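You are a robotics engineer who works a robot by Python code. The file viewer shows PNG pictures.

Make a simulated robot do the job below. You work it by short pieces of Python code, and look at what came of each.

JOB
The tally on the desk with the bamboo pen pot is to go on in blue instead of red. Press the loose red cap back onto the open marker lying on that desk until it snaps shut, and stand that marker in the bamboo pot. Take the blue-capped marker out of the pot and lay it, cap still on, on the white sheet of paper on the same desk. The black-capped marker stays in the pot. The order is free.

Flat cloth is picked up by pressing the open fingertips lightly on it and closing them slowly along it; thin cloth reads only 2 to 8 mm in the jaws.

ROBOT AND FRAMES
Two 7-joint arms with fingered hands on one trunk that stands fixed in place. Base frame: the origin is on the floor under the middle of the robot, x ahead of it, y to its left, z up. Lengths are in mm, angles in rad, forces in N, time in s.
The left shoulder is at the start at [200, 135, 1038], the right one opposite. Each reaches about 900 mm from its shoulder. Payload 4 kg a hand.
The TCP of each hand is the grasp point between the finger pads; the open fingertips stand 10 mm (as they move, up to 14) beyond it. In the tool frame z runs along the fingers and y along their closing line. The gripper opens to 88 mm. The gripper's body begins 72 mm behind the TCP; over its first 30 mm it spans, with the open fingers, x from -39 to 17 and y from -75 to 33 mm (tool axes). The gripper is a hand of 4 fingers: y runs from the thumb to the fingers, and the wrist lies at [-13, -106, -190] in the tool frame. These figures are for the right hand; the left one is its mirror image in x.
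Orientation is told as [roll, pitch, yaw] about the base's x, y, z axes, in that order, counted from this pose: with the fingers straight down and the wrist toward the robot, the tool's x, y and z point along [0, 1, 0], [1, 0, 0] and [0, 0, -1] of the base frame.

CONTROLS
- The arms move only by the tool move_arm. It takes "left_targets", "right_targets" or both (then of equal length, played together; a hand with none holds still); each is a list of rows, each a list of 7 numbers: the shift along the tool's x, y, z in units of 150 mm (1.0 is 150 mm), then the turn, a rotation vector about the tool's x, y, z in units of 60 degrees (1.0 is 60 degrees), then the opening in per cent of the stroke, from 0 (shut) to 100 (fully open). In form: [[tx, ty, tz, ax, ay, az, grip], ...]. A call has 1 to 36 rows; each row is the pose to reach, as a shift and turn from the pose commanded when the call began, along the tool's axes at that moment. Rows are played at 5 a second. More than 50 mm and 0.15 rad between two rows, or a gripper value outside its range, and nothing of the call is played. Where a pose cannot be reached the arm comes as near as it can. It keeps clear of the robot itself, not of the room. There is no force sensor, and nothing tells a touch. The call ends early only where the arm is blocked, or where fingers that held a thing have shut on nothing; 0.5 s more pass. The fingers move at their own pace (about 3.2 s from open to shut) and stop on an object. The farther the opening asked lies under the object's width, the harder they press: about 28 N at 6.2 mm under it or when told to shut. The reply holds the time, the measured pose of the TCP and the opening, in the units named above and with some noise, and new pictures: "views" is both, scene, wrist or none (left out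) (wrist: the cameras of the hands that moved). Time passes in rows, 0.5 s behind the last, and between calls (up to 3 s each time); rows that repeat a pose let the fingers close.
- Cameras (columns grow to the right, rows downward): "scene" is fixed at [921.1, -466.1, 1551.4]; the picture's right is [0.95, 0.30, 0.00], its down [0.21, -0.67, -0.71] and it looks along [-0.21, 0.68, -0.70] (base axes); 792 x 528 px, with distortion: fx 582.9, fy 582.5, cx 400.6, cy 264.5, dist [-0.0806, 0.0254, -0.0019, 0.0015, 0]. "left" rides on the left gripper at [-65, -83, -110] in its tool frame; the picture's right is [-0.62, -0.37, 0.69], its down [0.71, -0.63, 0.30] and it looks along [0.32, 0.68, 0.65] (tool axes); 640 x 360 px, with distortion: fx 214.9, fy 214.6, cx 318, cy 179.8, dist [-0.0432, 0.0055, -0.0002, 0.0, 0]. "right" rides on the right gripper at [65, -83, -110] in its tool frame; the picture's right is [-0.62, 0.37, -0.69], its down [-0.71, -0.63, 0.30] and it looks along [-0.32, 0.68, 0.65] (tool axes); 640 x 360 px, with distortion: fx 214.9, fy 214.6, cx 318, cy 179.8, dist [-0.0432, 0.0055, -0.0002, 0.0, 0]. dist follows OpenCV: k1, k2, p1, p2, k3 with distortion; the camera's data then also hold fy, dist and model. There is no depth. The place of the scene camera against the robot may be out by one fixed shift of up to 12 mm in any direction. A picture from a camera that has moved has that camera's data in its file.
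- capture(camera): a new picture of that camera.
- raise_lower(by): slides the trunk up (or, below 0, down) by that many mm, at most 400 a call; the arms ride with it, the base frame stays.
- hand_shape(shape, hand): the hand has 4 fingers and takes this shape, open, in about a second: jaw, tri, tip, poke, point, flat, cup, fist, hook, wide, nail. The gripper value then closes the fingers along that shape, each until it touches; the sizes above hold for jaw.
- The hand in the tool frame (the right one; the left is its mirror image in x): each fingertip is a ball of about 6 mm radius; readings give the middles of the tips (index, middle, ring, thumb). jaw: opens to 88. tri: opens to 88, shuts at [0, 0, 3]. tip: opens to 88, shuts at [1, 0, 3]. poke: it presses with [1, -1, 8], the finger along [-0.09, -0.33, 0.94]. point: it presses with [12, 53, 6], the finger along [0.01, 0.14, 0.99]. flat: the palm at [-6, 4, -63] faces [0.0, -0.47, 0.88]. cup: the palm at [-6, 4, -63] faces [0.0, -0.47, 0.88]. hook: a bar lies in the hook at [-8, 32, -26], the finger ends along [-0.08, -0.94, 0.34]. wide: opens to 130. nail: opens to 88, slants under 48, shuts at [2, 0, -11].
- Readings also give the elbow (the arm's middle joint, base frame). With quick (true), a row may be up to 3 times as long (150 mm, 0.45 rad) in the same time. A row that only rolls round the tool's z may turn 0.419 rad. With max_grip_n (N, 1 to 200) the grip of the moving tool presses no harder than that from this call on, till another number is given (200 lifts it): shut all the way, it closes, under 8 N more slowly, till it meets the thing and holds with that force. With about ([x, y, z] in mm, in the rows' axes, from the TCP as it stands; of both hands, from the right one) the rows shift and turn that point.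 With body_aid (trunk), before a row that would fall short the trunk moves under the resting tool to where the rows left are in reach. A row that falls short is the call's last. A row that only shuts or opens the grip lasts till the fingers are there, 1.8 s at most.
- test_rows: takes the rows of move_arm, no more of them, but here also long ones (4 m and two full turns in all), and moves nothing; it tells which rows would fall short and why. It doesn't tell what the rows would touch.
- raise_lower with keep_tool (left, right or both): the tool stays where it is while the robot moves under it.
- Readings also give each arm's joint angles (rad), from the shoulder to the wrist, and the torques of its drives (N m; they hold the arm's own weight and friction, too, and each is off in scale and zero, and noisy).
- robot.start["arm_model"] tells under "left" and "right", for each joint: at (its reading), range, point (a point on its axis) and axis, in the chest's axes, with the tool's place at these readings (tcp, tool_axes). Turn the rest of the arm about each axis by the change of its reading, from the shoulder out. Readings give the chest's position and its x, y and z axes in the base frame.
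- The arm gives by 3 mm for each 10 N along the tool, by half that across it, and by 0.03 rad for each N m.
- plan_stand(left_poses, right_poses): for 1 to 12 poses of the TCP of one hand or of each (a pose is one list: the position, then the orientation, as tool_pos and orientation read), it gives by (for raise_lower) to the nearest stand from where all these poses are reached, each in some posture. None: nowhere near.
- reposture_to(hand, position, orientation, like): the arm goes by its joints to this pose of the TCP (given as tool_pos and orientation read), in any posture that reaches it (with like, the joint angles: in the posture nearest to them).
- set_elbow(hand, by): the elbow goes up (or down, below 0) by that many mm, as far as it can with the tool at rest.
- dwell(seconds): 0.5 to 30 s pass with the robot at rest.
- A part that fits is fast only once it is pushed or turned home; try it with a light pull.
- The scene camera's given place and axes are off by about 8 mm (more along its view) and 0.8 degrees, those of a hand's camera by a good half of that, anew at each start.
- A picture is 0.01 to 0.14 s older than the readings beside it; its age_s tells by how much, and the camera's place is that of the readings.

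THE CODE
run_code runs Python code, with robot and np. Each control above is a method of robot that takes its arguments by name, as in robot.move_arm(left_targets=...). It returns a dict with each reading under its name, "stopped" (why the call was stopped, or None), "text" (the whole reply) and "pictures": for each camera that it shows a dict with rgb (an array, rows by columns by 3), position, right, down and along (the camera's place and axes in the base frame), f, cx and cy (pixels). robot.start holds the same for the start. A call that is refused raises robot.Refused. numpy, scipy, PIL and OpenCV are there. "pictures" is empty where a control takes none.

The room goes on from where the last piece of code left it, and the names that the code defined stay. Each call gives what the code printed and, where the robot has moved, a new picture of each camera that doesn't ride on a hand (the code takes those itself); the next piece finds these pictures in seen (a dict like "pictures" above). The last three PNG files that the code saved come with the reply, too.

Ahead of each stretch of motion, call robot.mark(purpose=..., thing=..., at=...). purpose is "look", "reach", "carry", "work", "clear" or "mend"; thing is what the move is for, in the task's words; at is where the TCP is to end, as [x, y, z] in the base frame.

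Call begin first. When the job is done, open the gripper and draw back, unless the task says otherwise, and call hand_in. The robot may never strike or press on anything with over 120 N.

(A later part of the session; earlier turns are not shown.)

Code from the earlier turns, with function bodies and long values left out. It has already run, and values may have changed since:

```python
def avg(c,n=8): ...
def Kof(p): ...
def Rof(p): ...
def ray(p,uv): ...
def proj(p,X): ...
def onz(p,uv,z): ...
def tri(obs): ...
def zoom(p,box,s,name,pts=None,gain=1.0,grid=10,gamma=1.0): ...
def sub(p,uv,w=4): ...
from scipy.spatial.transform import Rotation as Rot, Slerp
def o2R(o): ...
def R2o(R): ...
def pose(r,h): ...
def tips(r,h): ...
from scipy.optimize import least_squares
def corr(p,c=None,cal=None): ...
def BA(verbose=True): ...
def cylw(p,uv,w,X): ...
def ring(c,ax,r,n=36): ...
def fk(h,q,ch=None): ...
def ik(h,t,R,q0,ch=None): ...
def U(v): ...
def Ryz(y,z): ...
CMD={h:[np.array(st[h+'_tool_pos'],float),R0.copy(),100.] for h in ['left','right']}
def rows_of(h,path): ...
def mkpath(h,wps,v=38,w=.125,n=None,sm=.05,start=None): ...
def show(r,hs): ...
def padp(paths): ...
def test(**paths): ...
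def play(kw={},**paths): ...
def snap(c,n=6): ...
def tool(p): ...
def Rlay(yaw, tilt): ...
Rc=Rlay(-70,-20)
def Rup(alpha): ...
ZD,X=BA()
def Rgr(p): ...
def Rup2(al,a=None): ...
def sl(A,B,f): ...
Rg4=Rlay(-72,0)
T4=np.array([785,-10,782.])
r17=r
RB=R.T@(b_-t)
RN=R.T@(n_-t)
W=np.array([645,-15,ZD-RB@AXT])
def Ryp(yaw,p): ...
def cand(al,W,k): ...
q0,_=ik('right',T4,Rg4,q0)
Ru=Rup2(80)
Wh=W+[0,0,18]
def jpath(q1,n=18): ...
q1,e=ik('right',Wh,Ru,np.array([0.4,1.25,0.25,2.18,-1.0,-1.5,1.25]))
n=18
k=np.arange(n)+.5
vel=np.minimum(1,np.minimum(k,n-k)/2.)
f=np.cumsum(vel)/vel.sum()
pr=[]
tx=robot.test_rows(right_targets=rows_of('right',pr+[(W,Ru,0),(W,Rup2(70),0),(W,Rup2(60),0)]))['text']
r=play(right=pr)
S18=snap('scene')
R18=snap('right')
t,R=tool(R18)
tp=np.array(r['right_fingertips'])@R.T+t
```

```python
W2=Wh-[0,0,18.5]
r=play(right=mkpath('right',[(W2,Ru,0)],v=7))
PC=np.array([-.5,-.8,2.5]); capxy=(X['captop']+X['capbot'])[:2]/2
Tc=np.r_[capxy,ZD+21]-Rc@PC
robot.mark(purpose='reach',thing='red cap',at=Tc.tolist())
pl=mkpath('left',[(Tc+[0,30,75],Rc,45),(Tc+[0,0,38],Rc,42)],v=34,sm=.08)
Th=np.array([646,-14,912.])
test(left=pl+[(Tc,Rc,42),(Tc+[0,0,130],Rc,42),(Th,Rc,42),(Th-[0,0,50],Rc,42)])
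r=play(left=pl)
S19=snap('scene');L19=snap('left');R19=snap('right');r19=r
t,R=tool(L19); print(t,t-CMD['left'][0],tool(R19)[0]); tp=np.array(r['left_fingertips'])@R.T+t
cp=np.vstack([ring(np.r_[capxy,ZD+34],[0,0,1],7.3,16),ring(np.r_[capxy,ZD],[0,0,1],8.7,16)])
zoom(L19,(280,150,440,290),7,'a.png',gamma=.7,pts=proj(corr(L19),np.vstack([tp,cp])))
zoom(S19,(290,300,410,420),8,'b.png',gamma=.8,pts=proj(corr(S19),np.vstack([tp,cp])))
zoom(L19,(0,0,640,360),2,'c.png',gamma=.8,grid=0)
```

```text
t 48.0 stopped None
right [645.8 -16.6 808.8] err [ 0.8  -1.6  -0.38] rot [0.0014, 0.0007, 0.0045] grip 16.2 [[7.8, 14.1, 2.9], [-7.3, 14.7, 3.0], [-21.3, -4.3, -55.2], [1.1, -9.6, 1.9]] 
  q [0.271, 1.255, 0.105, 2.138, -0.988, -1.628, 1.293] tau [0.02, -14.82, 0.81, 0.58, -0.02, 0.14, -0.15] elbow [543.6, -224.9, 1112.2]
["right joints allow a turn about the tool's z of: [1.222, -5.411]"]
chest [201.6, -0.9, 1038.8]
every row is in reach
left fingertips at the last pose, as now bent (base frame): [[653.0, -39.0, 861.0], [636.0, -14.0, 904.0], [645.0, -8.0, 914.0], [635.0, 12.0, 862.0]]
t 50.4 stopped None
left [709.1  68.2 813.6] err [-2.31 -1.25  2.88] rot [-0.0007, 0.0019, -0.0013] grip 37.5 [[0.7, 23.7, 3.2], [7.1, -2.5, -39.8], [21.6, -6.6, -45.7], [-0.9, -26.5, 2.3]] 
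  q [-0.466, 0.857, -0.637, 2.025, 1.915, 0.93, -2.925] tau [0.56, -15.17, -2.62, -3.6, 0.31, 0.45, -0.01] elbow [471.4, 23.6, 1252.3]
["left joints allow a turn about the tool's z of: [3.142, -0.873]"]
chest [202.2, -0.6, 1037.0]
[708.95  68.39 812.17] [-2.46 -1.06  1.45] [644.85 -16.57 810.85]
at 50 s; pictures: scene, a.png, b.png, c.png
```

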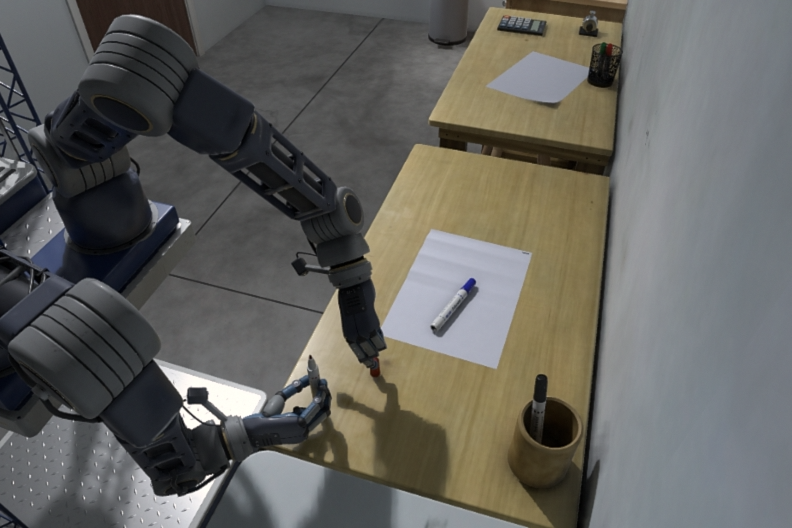

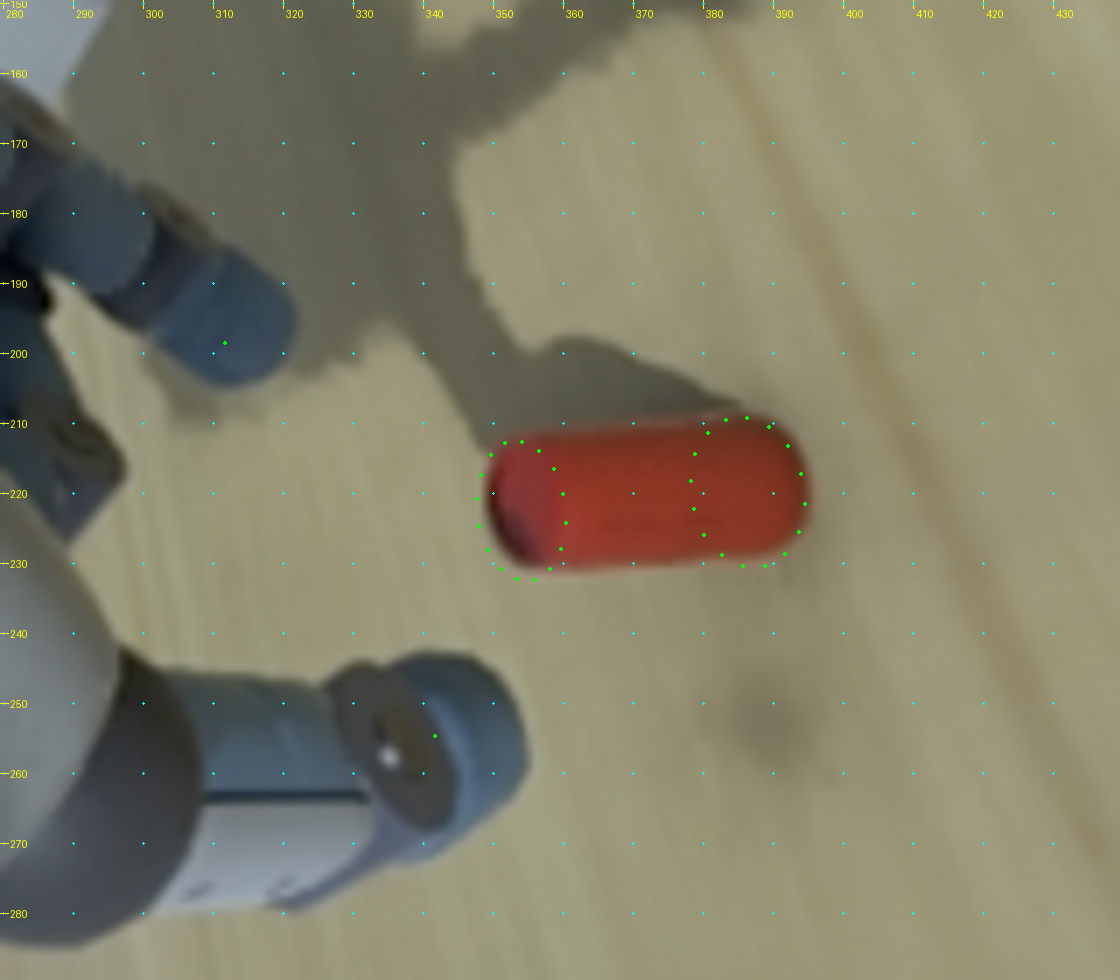

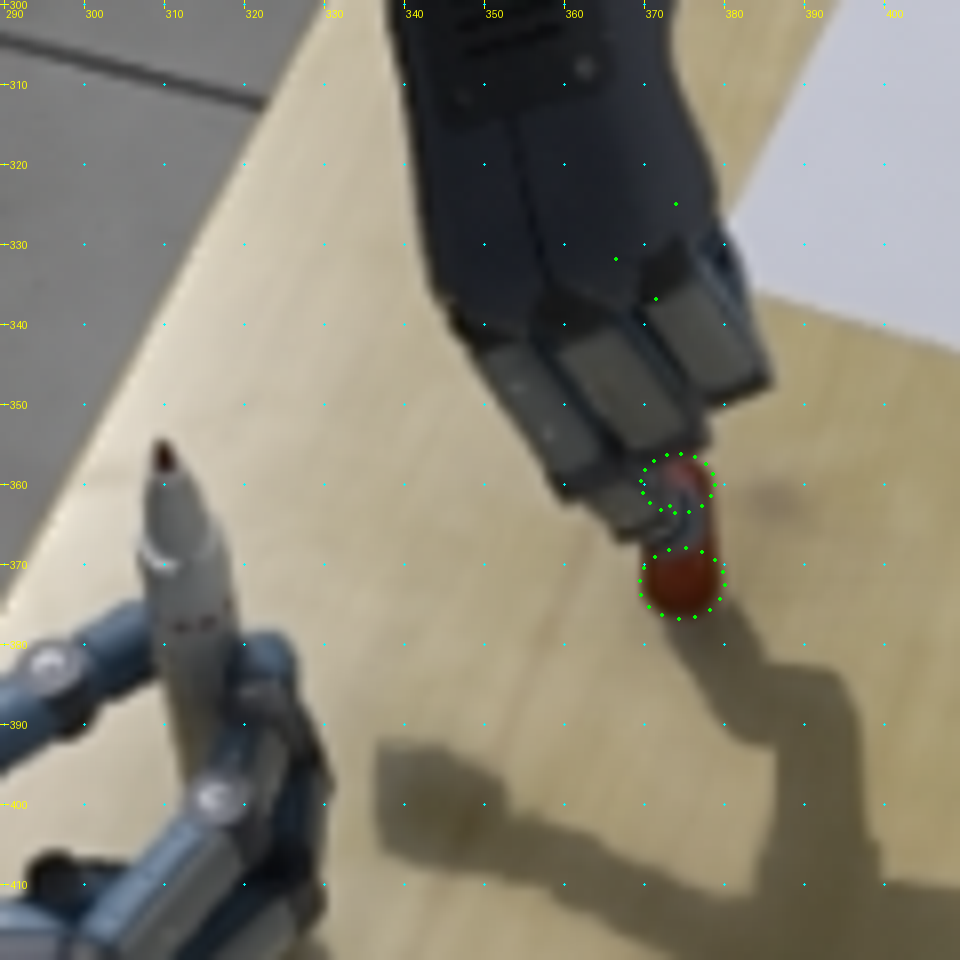

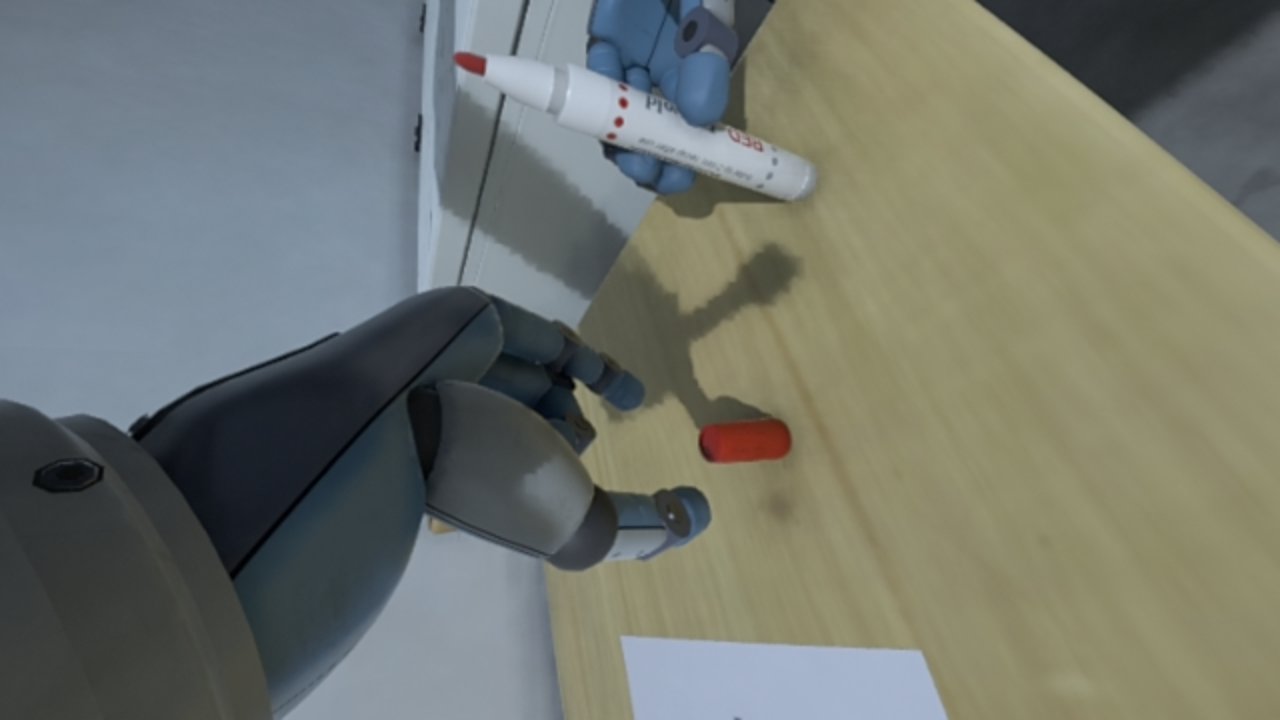

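```python
Tc2=Tc+[2.2,0.7,-1.5]
r=play(left=mkpath('left',[(Tc2,Rc,34)],v=11))
S20=snap('scene');L20=snap('left');r20=r
t,R=tool(L20); print(t,t-Tc); tp=np.array(r['left_fingertips'])@R.T+t
print('cap axis in tool',R.T@(np.r_[capxy,ZD+21]-t))
zoom(L20,(270,160,390,280),8,'a.png',gamma=.7,pts=proj(corr(L20),np.vstack([tp,cp])))
zoom(S20,(340,330,410,400),12,'b.png',gamma=.7,pts=proj(corr(S20),np.vstack([tp,cp])))
```

```text
t 51.9 stopped None
left [711.1  69.1 773.4] err [-2.51 -1.05  2.18] rot [-0.0026, 0.0013, -0.0013] grip 28.5 [[0.2, 20.9, 3.2], [7.1, -2.5, -39.8], [21.6, -6.6, -45.7], [0.1, -22.4, 3.9]] 
  q [-0.438, 0.956, -0.6, 2.0, 2.005, 0.956, -3.004] tau [0.17, -15.75, -2.78, -2.87, 0.32, 0.45, 0.0] elbow [490.5, 21.8, 1221.0]
["left joints allow a turn about the tool's z of: [3.142, -0.873]"]
chest [202.2, -0.6, 1037.0]
[709.9   68.78 773.09] [-1.51 -0.67  0.37]
cap axis in tool [ 0.93 -0.92  3.41]
at 52 s; pictures: scene, a.png, b.png
```

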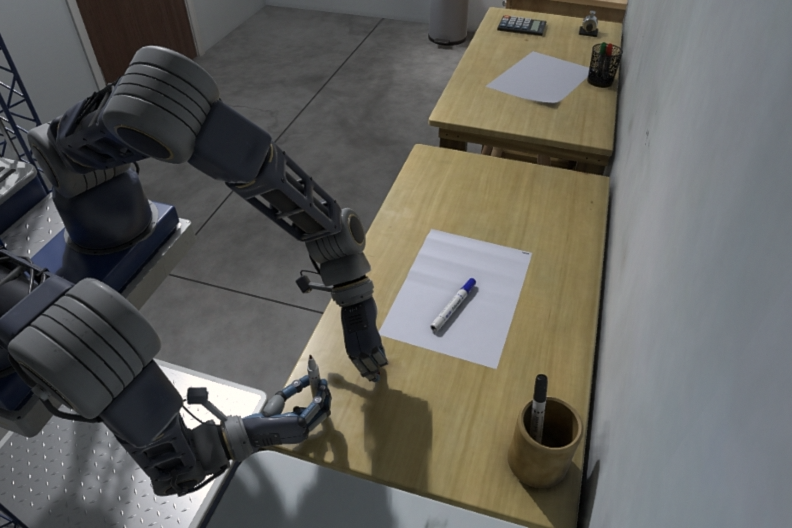

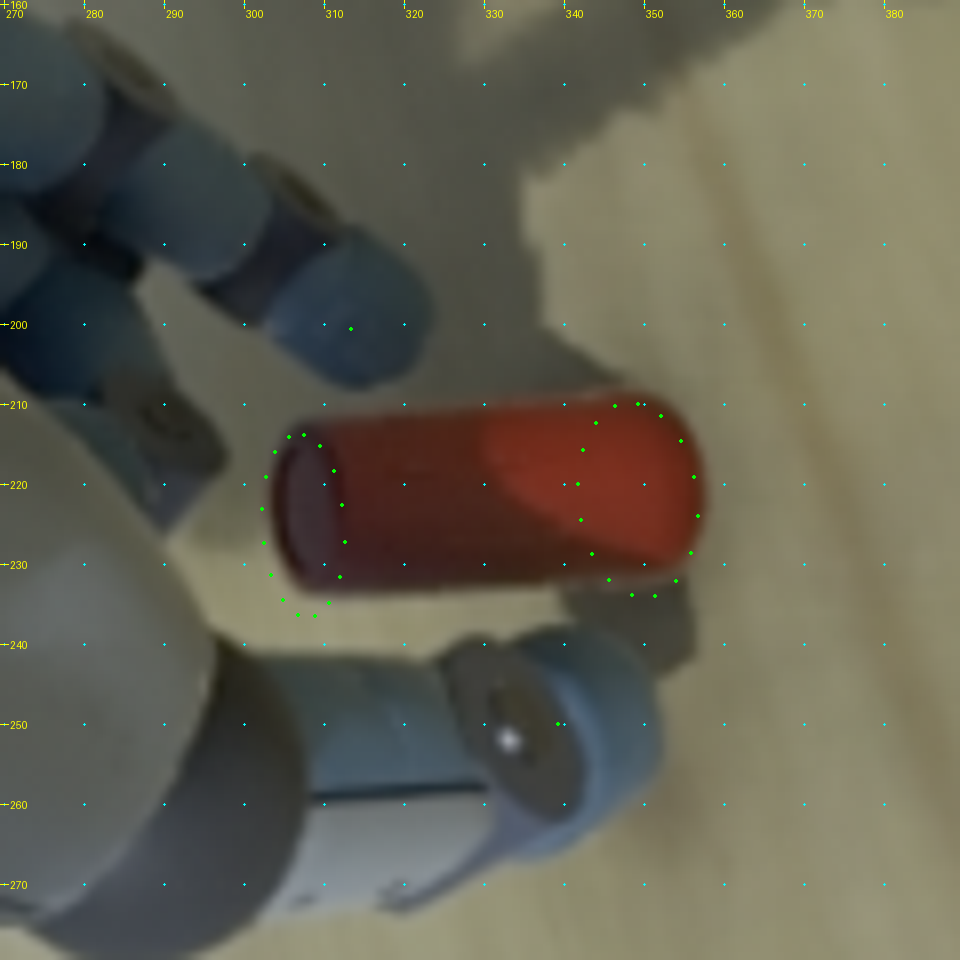

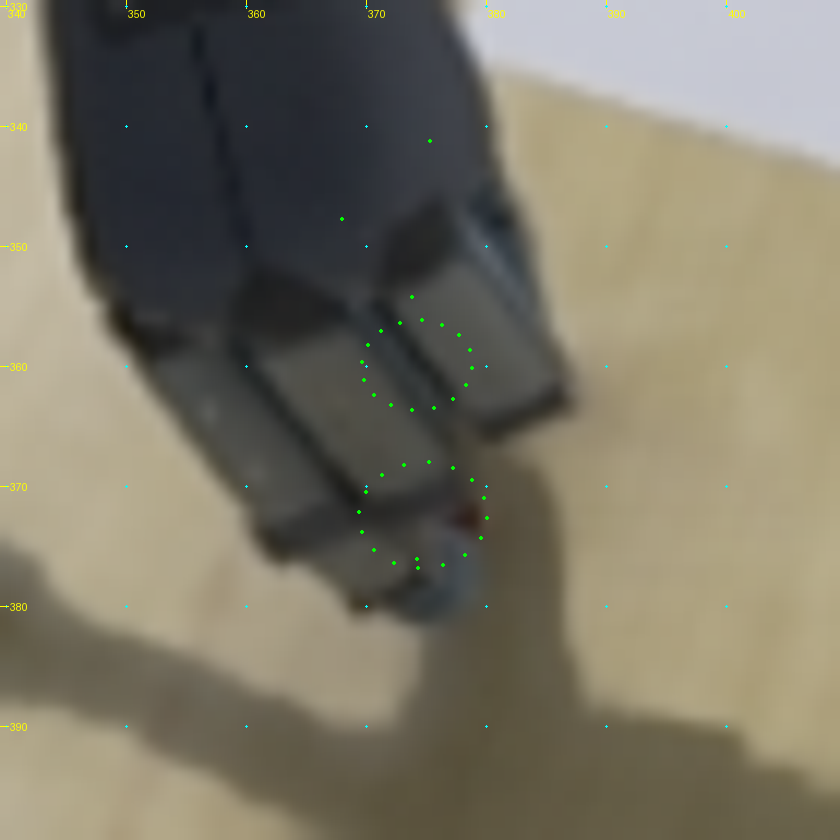

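```python
Tc3=Tc2+[0.7,-0.3,0]
r=play({'max_grip_n':16},left=[(Tc3,Rc,0)]*3)
L21=snap('left');r21=r
t,R=tool(L21); print(t,t-Tc); tp=np.array(r['left_fingertips'])@R.T+t
zoom(L21,(270,160,390,280),8,'a.png',gamma=.7,pts=proj(corr(L21),np.vstack([tp,cp])))
tR,RR=tool(R19); print('nib',tR+RR@RN,'butt',tR+RR@RB)
print(tri([(corr(L19),(235.3,31.3)),(corr(S19),(309.8,356.5)),(corr(R19),(244.3,142.2))]))
print(onz(corr(L19),(400.5,89.5),ZD))
zoom(L19,(215,0,425,120),6,'b.png',pts=proj(corr(L19),np.vstack([tR+RR@RN,ring(tR+RR@RB,[0,0,1],8.5,16)])))
```

```text
t 53.7 stopped None
left [711.4  69.  773.4] err [-2.91 -0.85  2.18] rot [-0.0026, 0.0013, -0.0013] grip 8.8 [[-2.0, 10.3, 2.7], [6.9, -3.1, -46.5], [21.0, -6.0, -51.7], [0.7, -12.0, 2.1]] 
  q [-0.438, 0.956, -0.6, 1.997, 2.005, 0.955, -3.0] tau [0.09, -15.9, -2.71, -3.2, 0.23, 0.39, 0.04] elbow [491.4, 19.7, 1220.6]
["left joints allow a turn about the tool's z of: [3.142, -0.873]"]
chest [202.2, -0.6, 1037.0]
[709.91  68.12 773.09] [-1.5  -1.34  0.37]
nib [646.32 -14.4  876.4 ] butt [646.45 -14.14 750.37]
(array([648.11, -13.86, 874.46]), [2.0, 0.8, 1.9])
[647.67 -13.17 749.2 ]
at 54 s; pictures: scene, a.png, b.png
```

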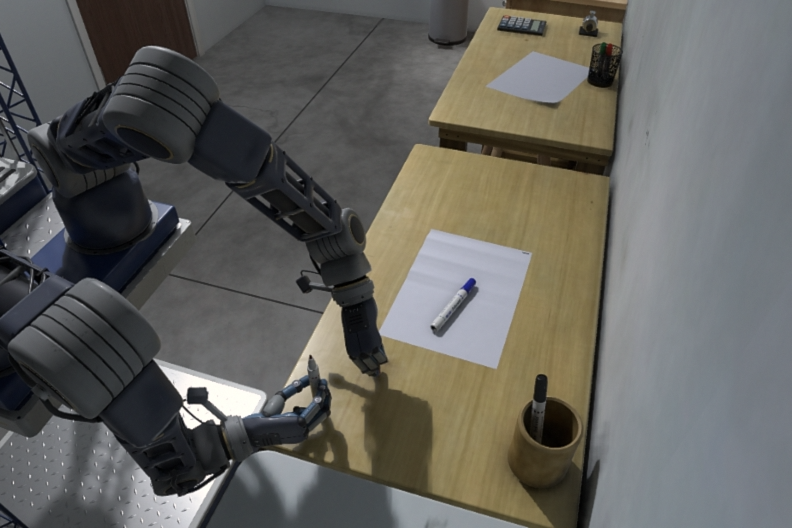

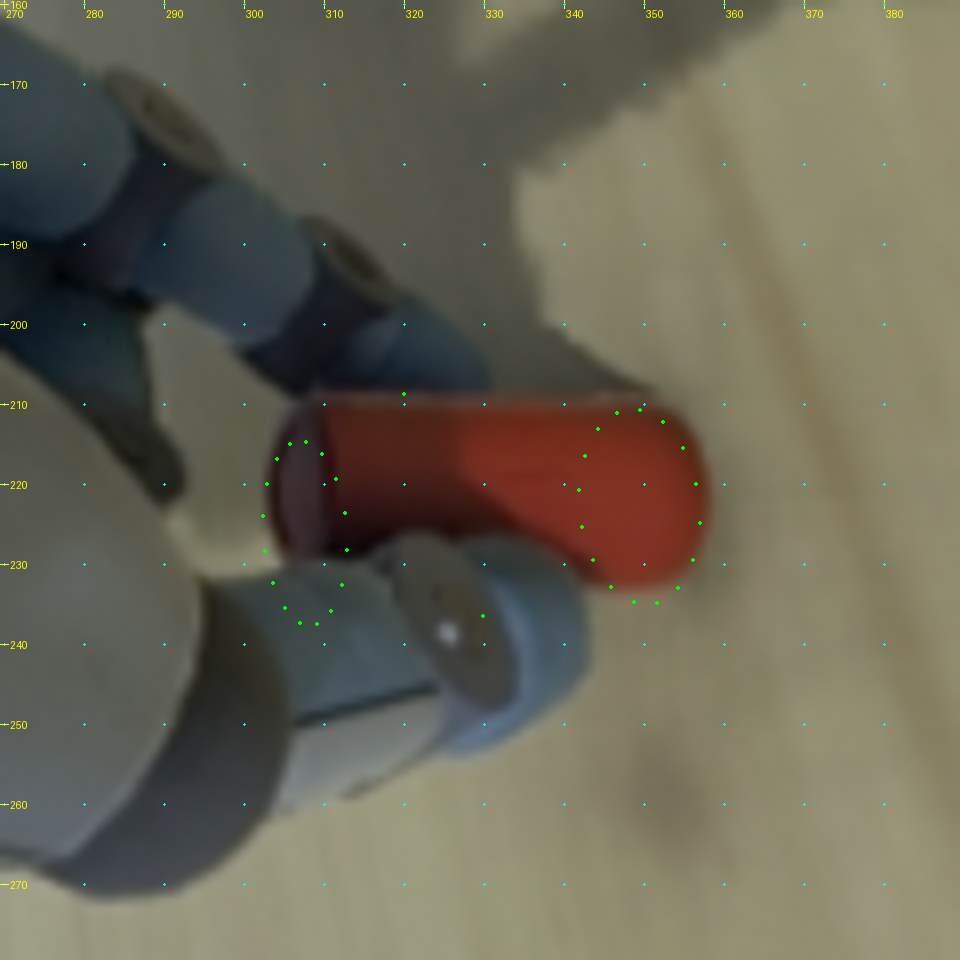

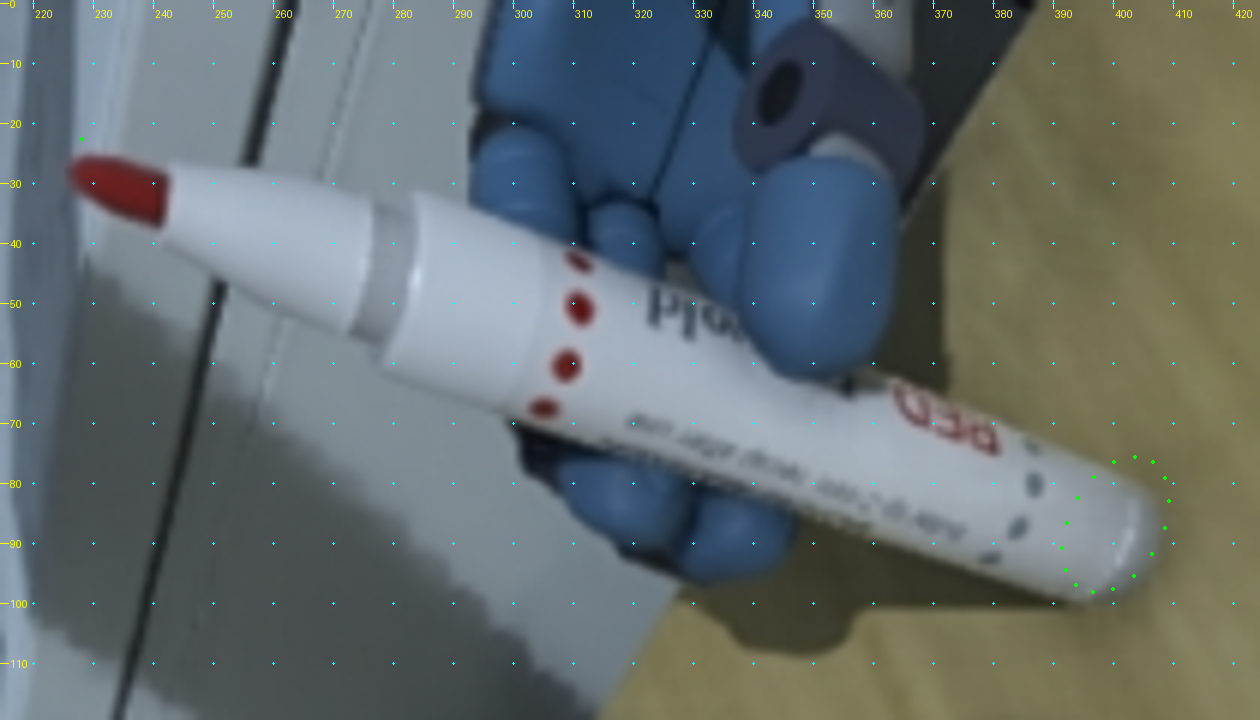

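```python
Rc2=Rlay(-56,-20); Th=np.array([649,-14,913.])
robot.mark(purpose='carry',thing='red cap',at=Th.tolist())
pl=mkpath('left',[(Tc3+[0,0,45],sl(Rc,Rc2,.1),0),(np.array([690,42,900.]),sl(Rc,Rc2,.6),0),(Th,Rc2,0)],v=28,sm=.08)
test(left=pl+[(Th-[0,0,45],Rc2,0)])
r=play(left=pl)
S22=snap('scene');L22=snap('left');R22=snap('right');r22=r
t,R=tool(L22); print(t)
zoom(L22,(290,160,450,280),8,'a.png',gamma=.7)
zoom(R22,(170,60,310,200),8,'b.png',gamma=.7)
zoom(S22,(275,310,345,390),12,'c.png',gamma=.7)
```

```text
every row is in reach
left fingertips at the last pose, as now bent (base frame): [[651.0, -23.0, 866.0], [637.0, -17.0, 916.0], [645.0, -9.0, 926.0], [641.0, -4.0, 868.0]]
t 56.1 stopped None
left [646.1 -15.3 914.7] err [-2.9 -1.3  1.7] rot [0.0005, 0.0028, -0.0046] grip 8.9 [[-2.0, 10.3, 2.7], [6.7, -1.7, -48.5], [21.4, -4.0, -54.7], [-2.5, -11.9, 2.5]] 
  q [-0.833, 0.459, -0.677, 2.258, 2.037, 0.497, -2.704] tau [0.5, -10.49, -1.48, -4.79, 0.16, 0.38, 0.03] elbow [341.6, 13.6, 1348.7]
["left joints allow a turn about the tool's z of: [3.316, -1.047]"]
chest [202.0, -0.6, 1037.0]
[646.11 -14.89 915.04]
at 56 s; pictures: scene, a.png, b.png, c.png
```

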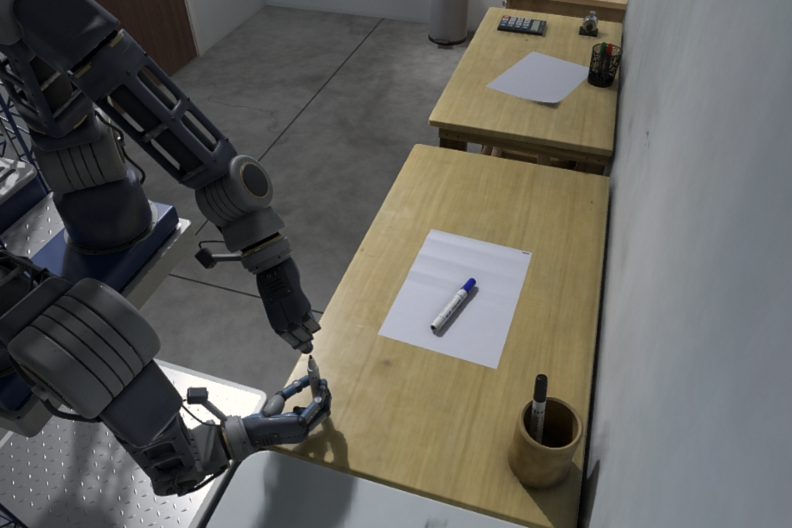

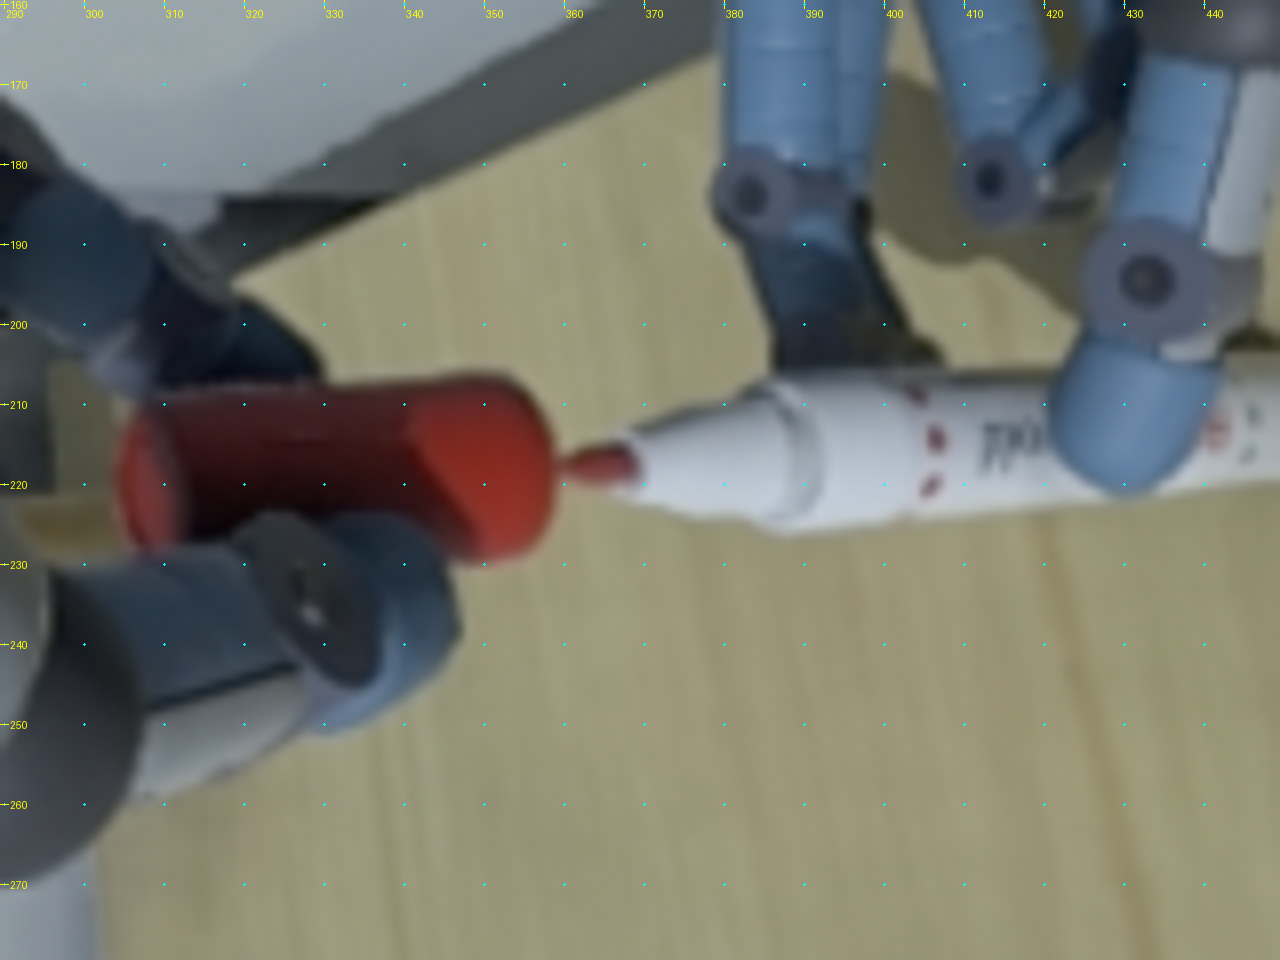

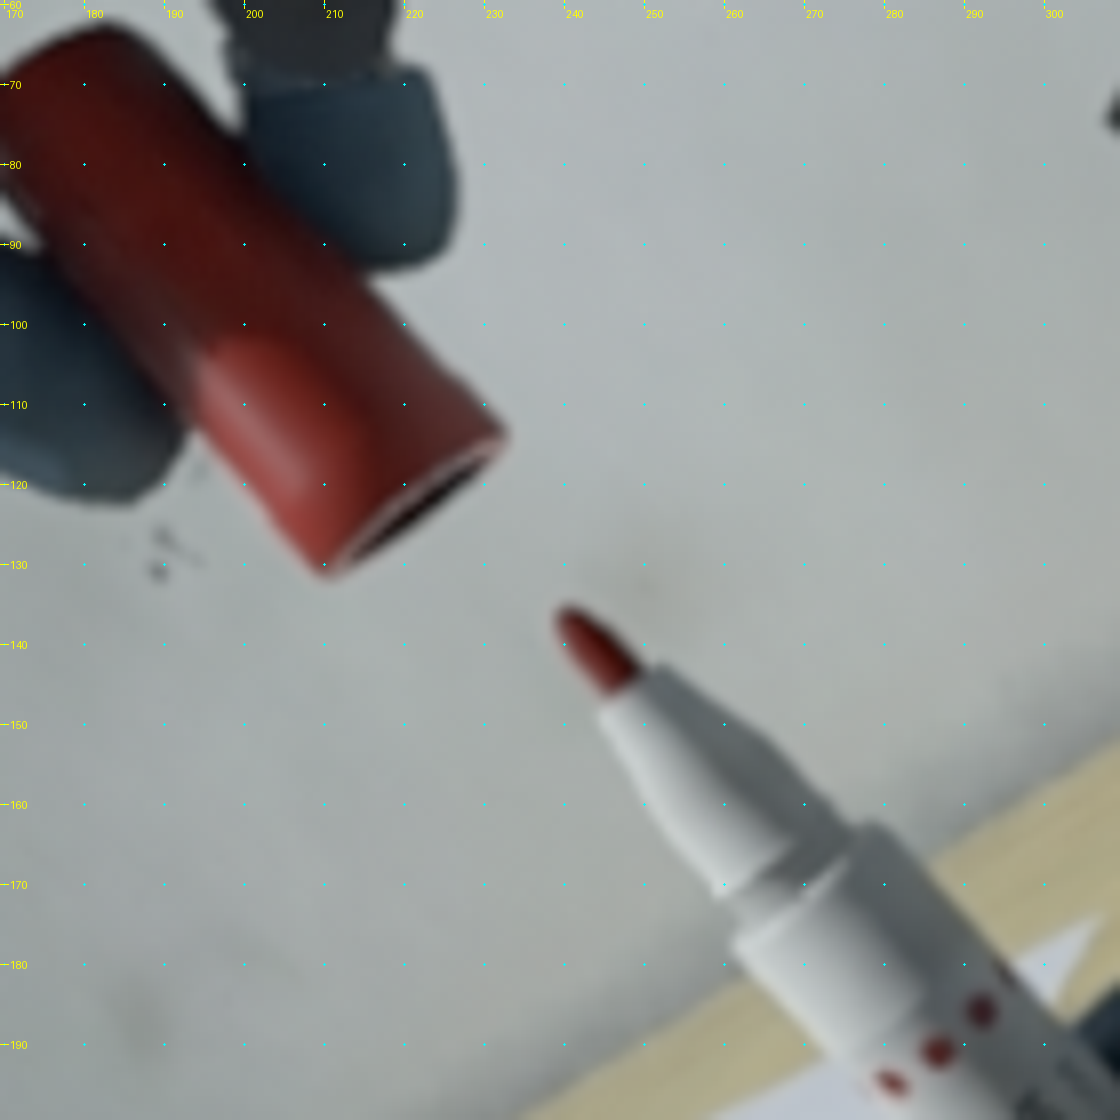

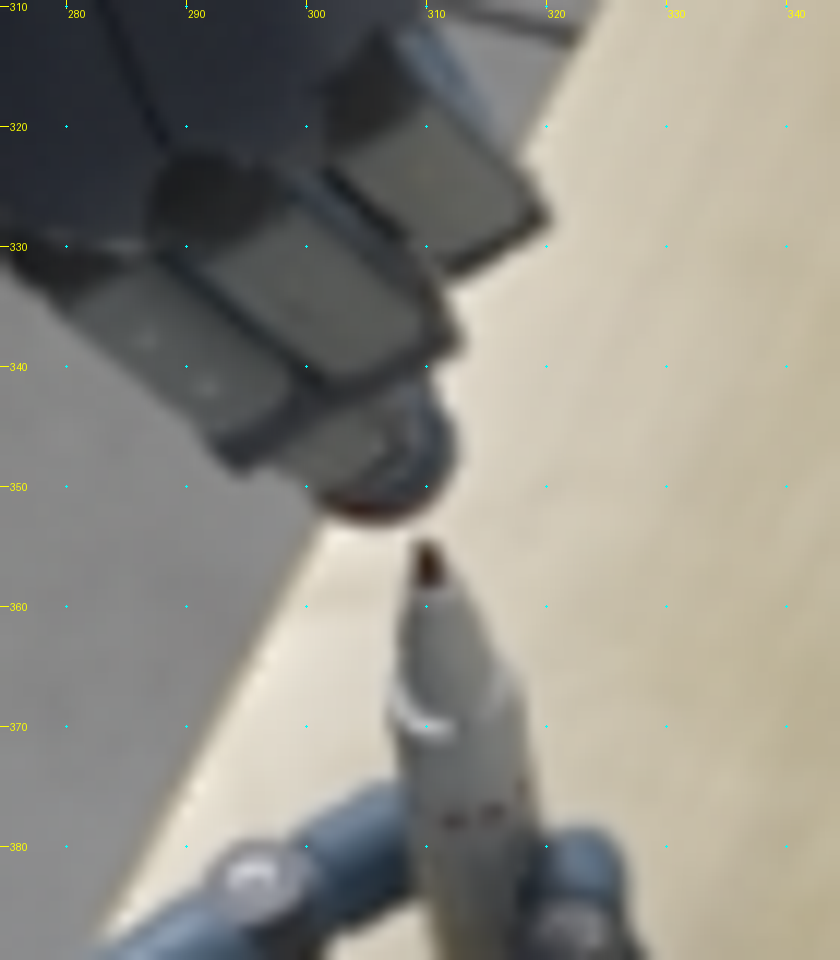

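```python
def align(obs):
    Xn,_=tri(obs); out=[]
    for p,uv in obs:
        o,d=ray(p,uv); q=dict(p); q['position']=p['position']+(Xn-(o+d*((Xn-o)@d))); out.append(q)
    return Xn,out
N,(cL,cR,cS)=align([(corr(L22),(364.8,217.8)),(corr(R22),(243.7,140.8)),(corr(S22),(310.1,356.5))])
sh,e1=tri([(cL,(386.3,216.3)),(cR,(270.2,170)),(cS,(312.4,367.3))])
mo,e2=tri([(cL,(350.7,218)),(cR,(221.5,122.6)),(cS,(306.2,348.3))])
ct,e3=tri([(cL,(308.3,219.3)),(cR,(176.3,69.5))])
print(N,sh,e1,mo,e2,ct,e3,U(N-sh),U(ct-mo),np.linalg.norm(ct-mo))
bu=N-[0,0,125.8]
pts=np.vstack([ring(ct,ct-mo,7.1,16),ring(mo,ct-mo,8.7,16),ring(sh,[0,0,1],8.6,16),ring(bu,[0,0,1],8.3,16)])
zoom(L22,(290,180,480,260),7,'a.png',gamma=.7,pts=proj(cL,pts))
zoom(R22,(130,30,300,200),7,'b.png',gamma=.7,pts=proj(cR,pts))
zoom(R22,(300,220,400,300),7,'c.png',gamma=.7,pts=proj(cR,pts))
```

```text
[647.65 -15.04 876.33] [648.33 -14.96 851.67] [0.3, 0.6, 0.4] [643.86 -15.02 892.63] [0.4, 0.6, 0.6] [644.41 -16.47 926.77] [0.3, 0.3] [-0.03 -0.    1.  ] [ 0.02 -0.04  1.  ] 34.16931475477034
at 56 s; pictures: a.png, b.png, c.png
```

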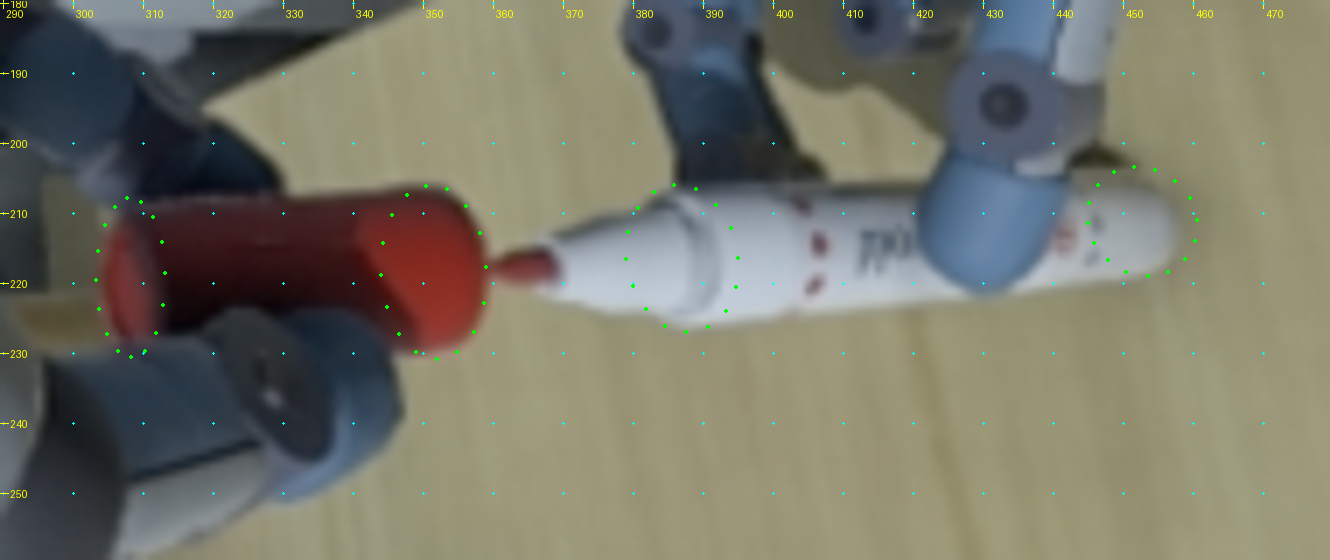

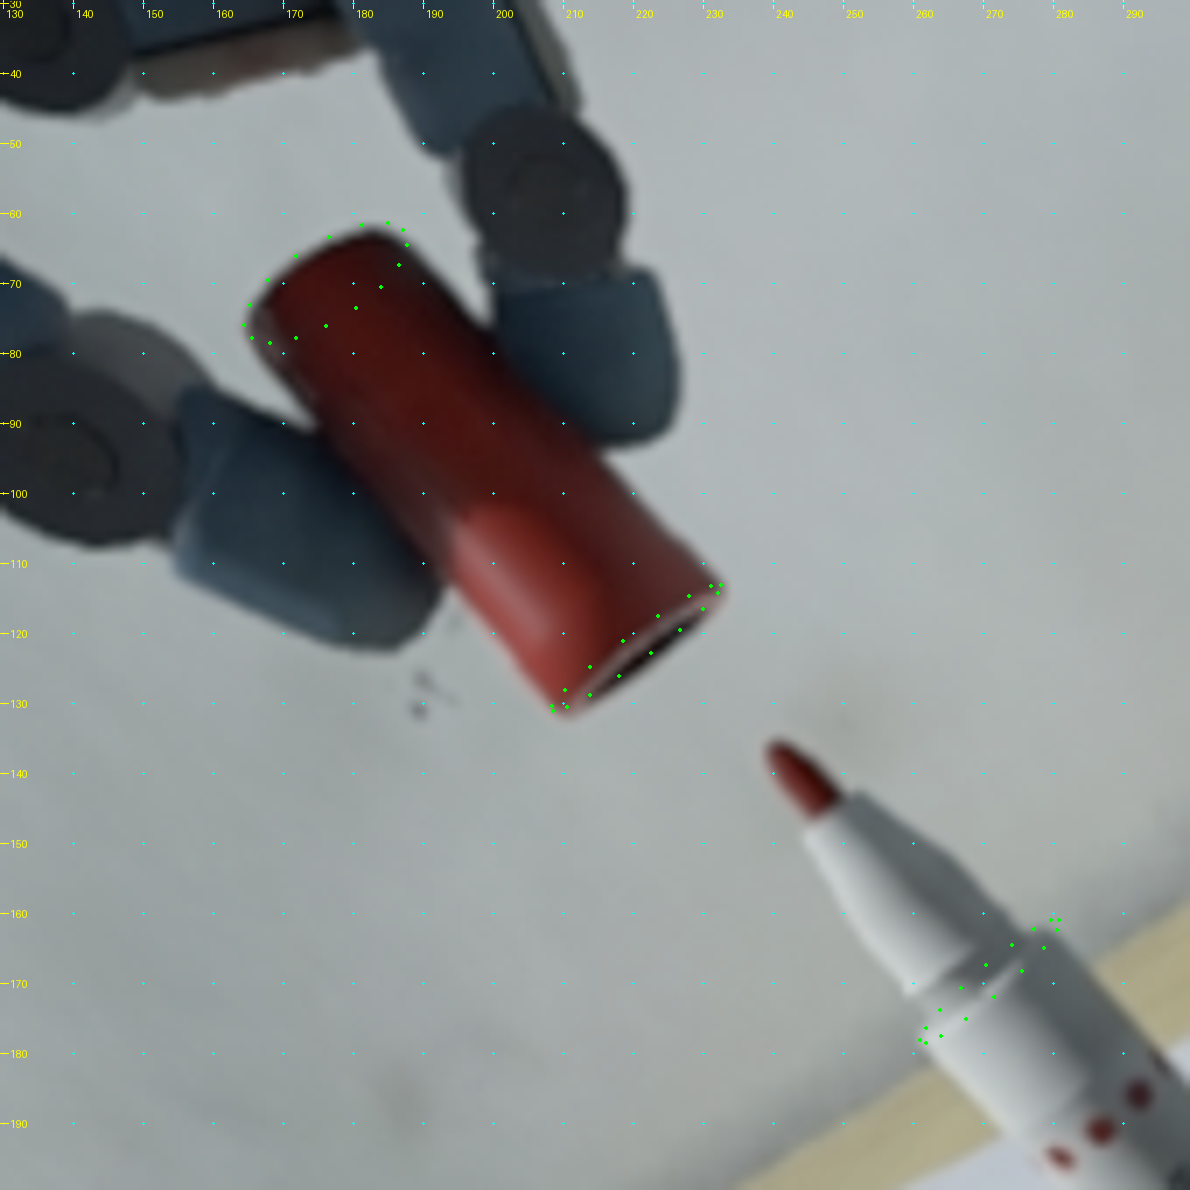

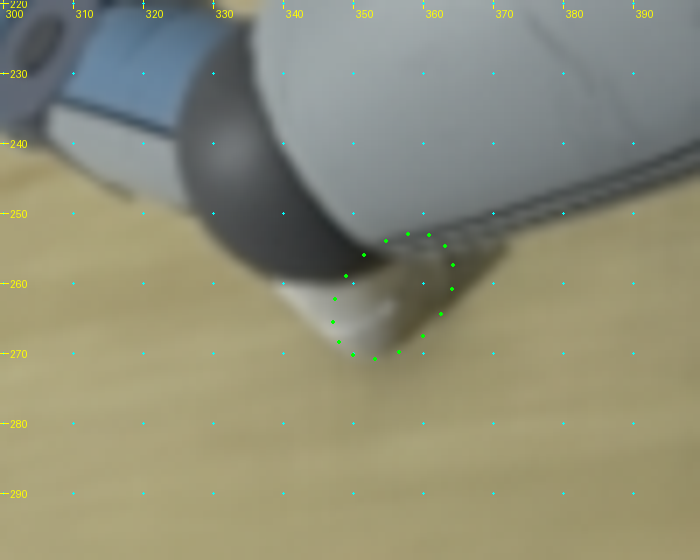

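```python
def rotto(a,b):
    a,b=U(a),U(b);c=np.cross(a,b);return Rot.from_rotvec(U(c)*np.arctan2(np.linalg.norm(c),a@b)).as_matrix()
dR=rotto(ct-mo,[-.008,0,1]); t0,Rr,_=CMD['left']; Rc3=dR@Rr
off=t-mo
def capto(m): return t0+(np.array(m)+dR@off-t)
Ta=capto([647.6,-15,884]); Tb_=capto([647.7,-15,869])
robot.mark(purpose='work',thing='red cap',at=capto([647.8,-15,851]).tolist())
r=play(left=mkpath('left',[(Ta,Rc3,0),(Tb_,Rc3,0)],v=6))
S23=snap('scene');L23=snap('left');R23=snap('right');r23=r
print(tool(L23)[0],tool(R23)[0])
axl=np.array([[647.7,-15,z] for z in range(850,912,4)])
zoom(L23,(290,170,450,260),8,'a.png',gamma=.7)
zoom(R23,(160,60,310,200),8,'b.png',gamma=.7,pts=proj(cR,axl))
```

```text
t 57.8 stopped None
left [649.6 -14.7 891. ] err [-2.7  -1.67  1.61] rot [-0.0002, 0.0015, -0.0014] grip 8.9 [[-2.0, 10.3, 2.7], [6.7, -1.7, -48.5], [21.4, -4.0, -54.7], [-2.5, -11.9, 2.5]] 
  q [-0.827, 0.548, -0.698, 2.283, 2.196, 0.634, -2.827] tau [0.2, -11.3, -2.06, -4.58, 0.33, 0.45, 0.02] elbow [363.2, -3.4, 1331.0]
["left joints allow a turn about the tool's z of: [3.491, -0.873]"]
chest [202.0, -0.7, 1037.0]
[648.96 -14.7  891.19] [644.75 -16.48 811.38]
at 58 s; pictures: scene, a.png, b.png
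```

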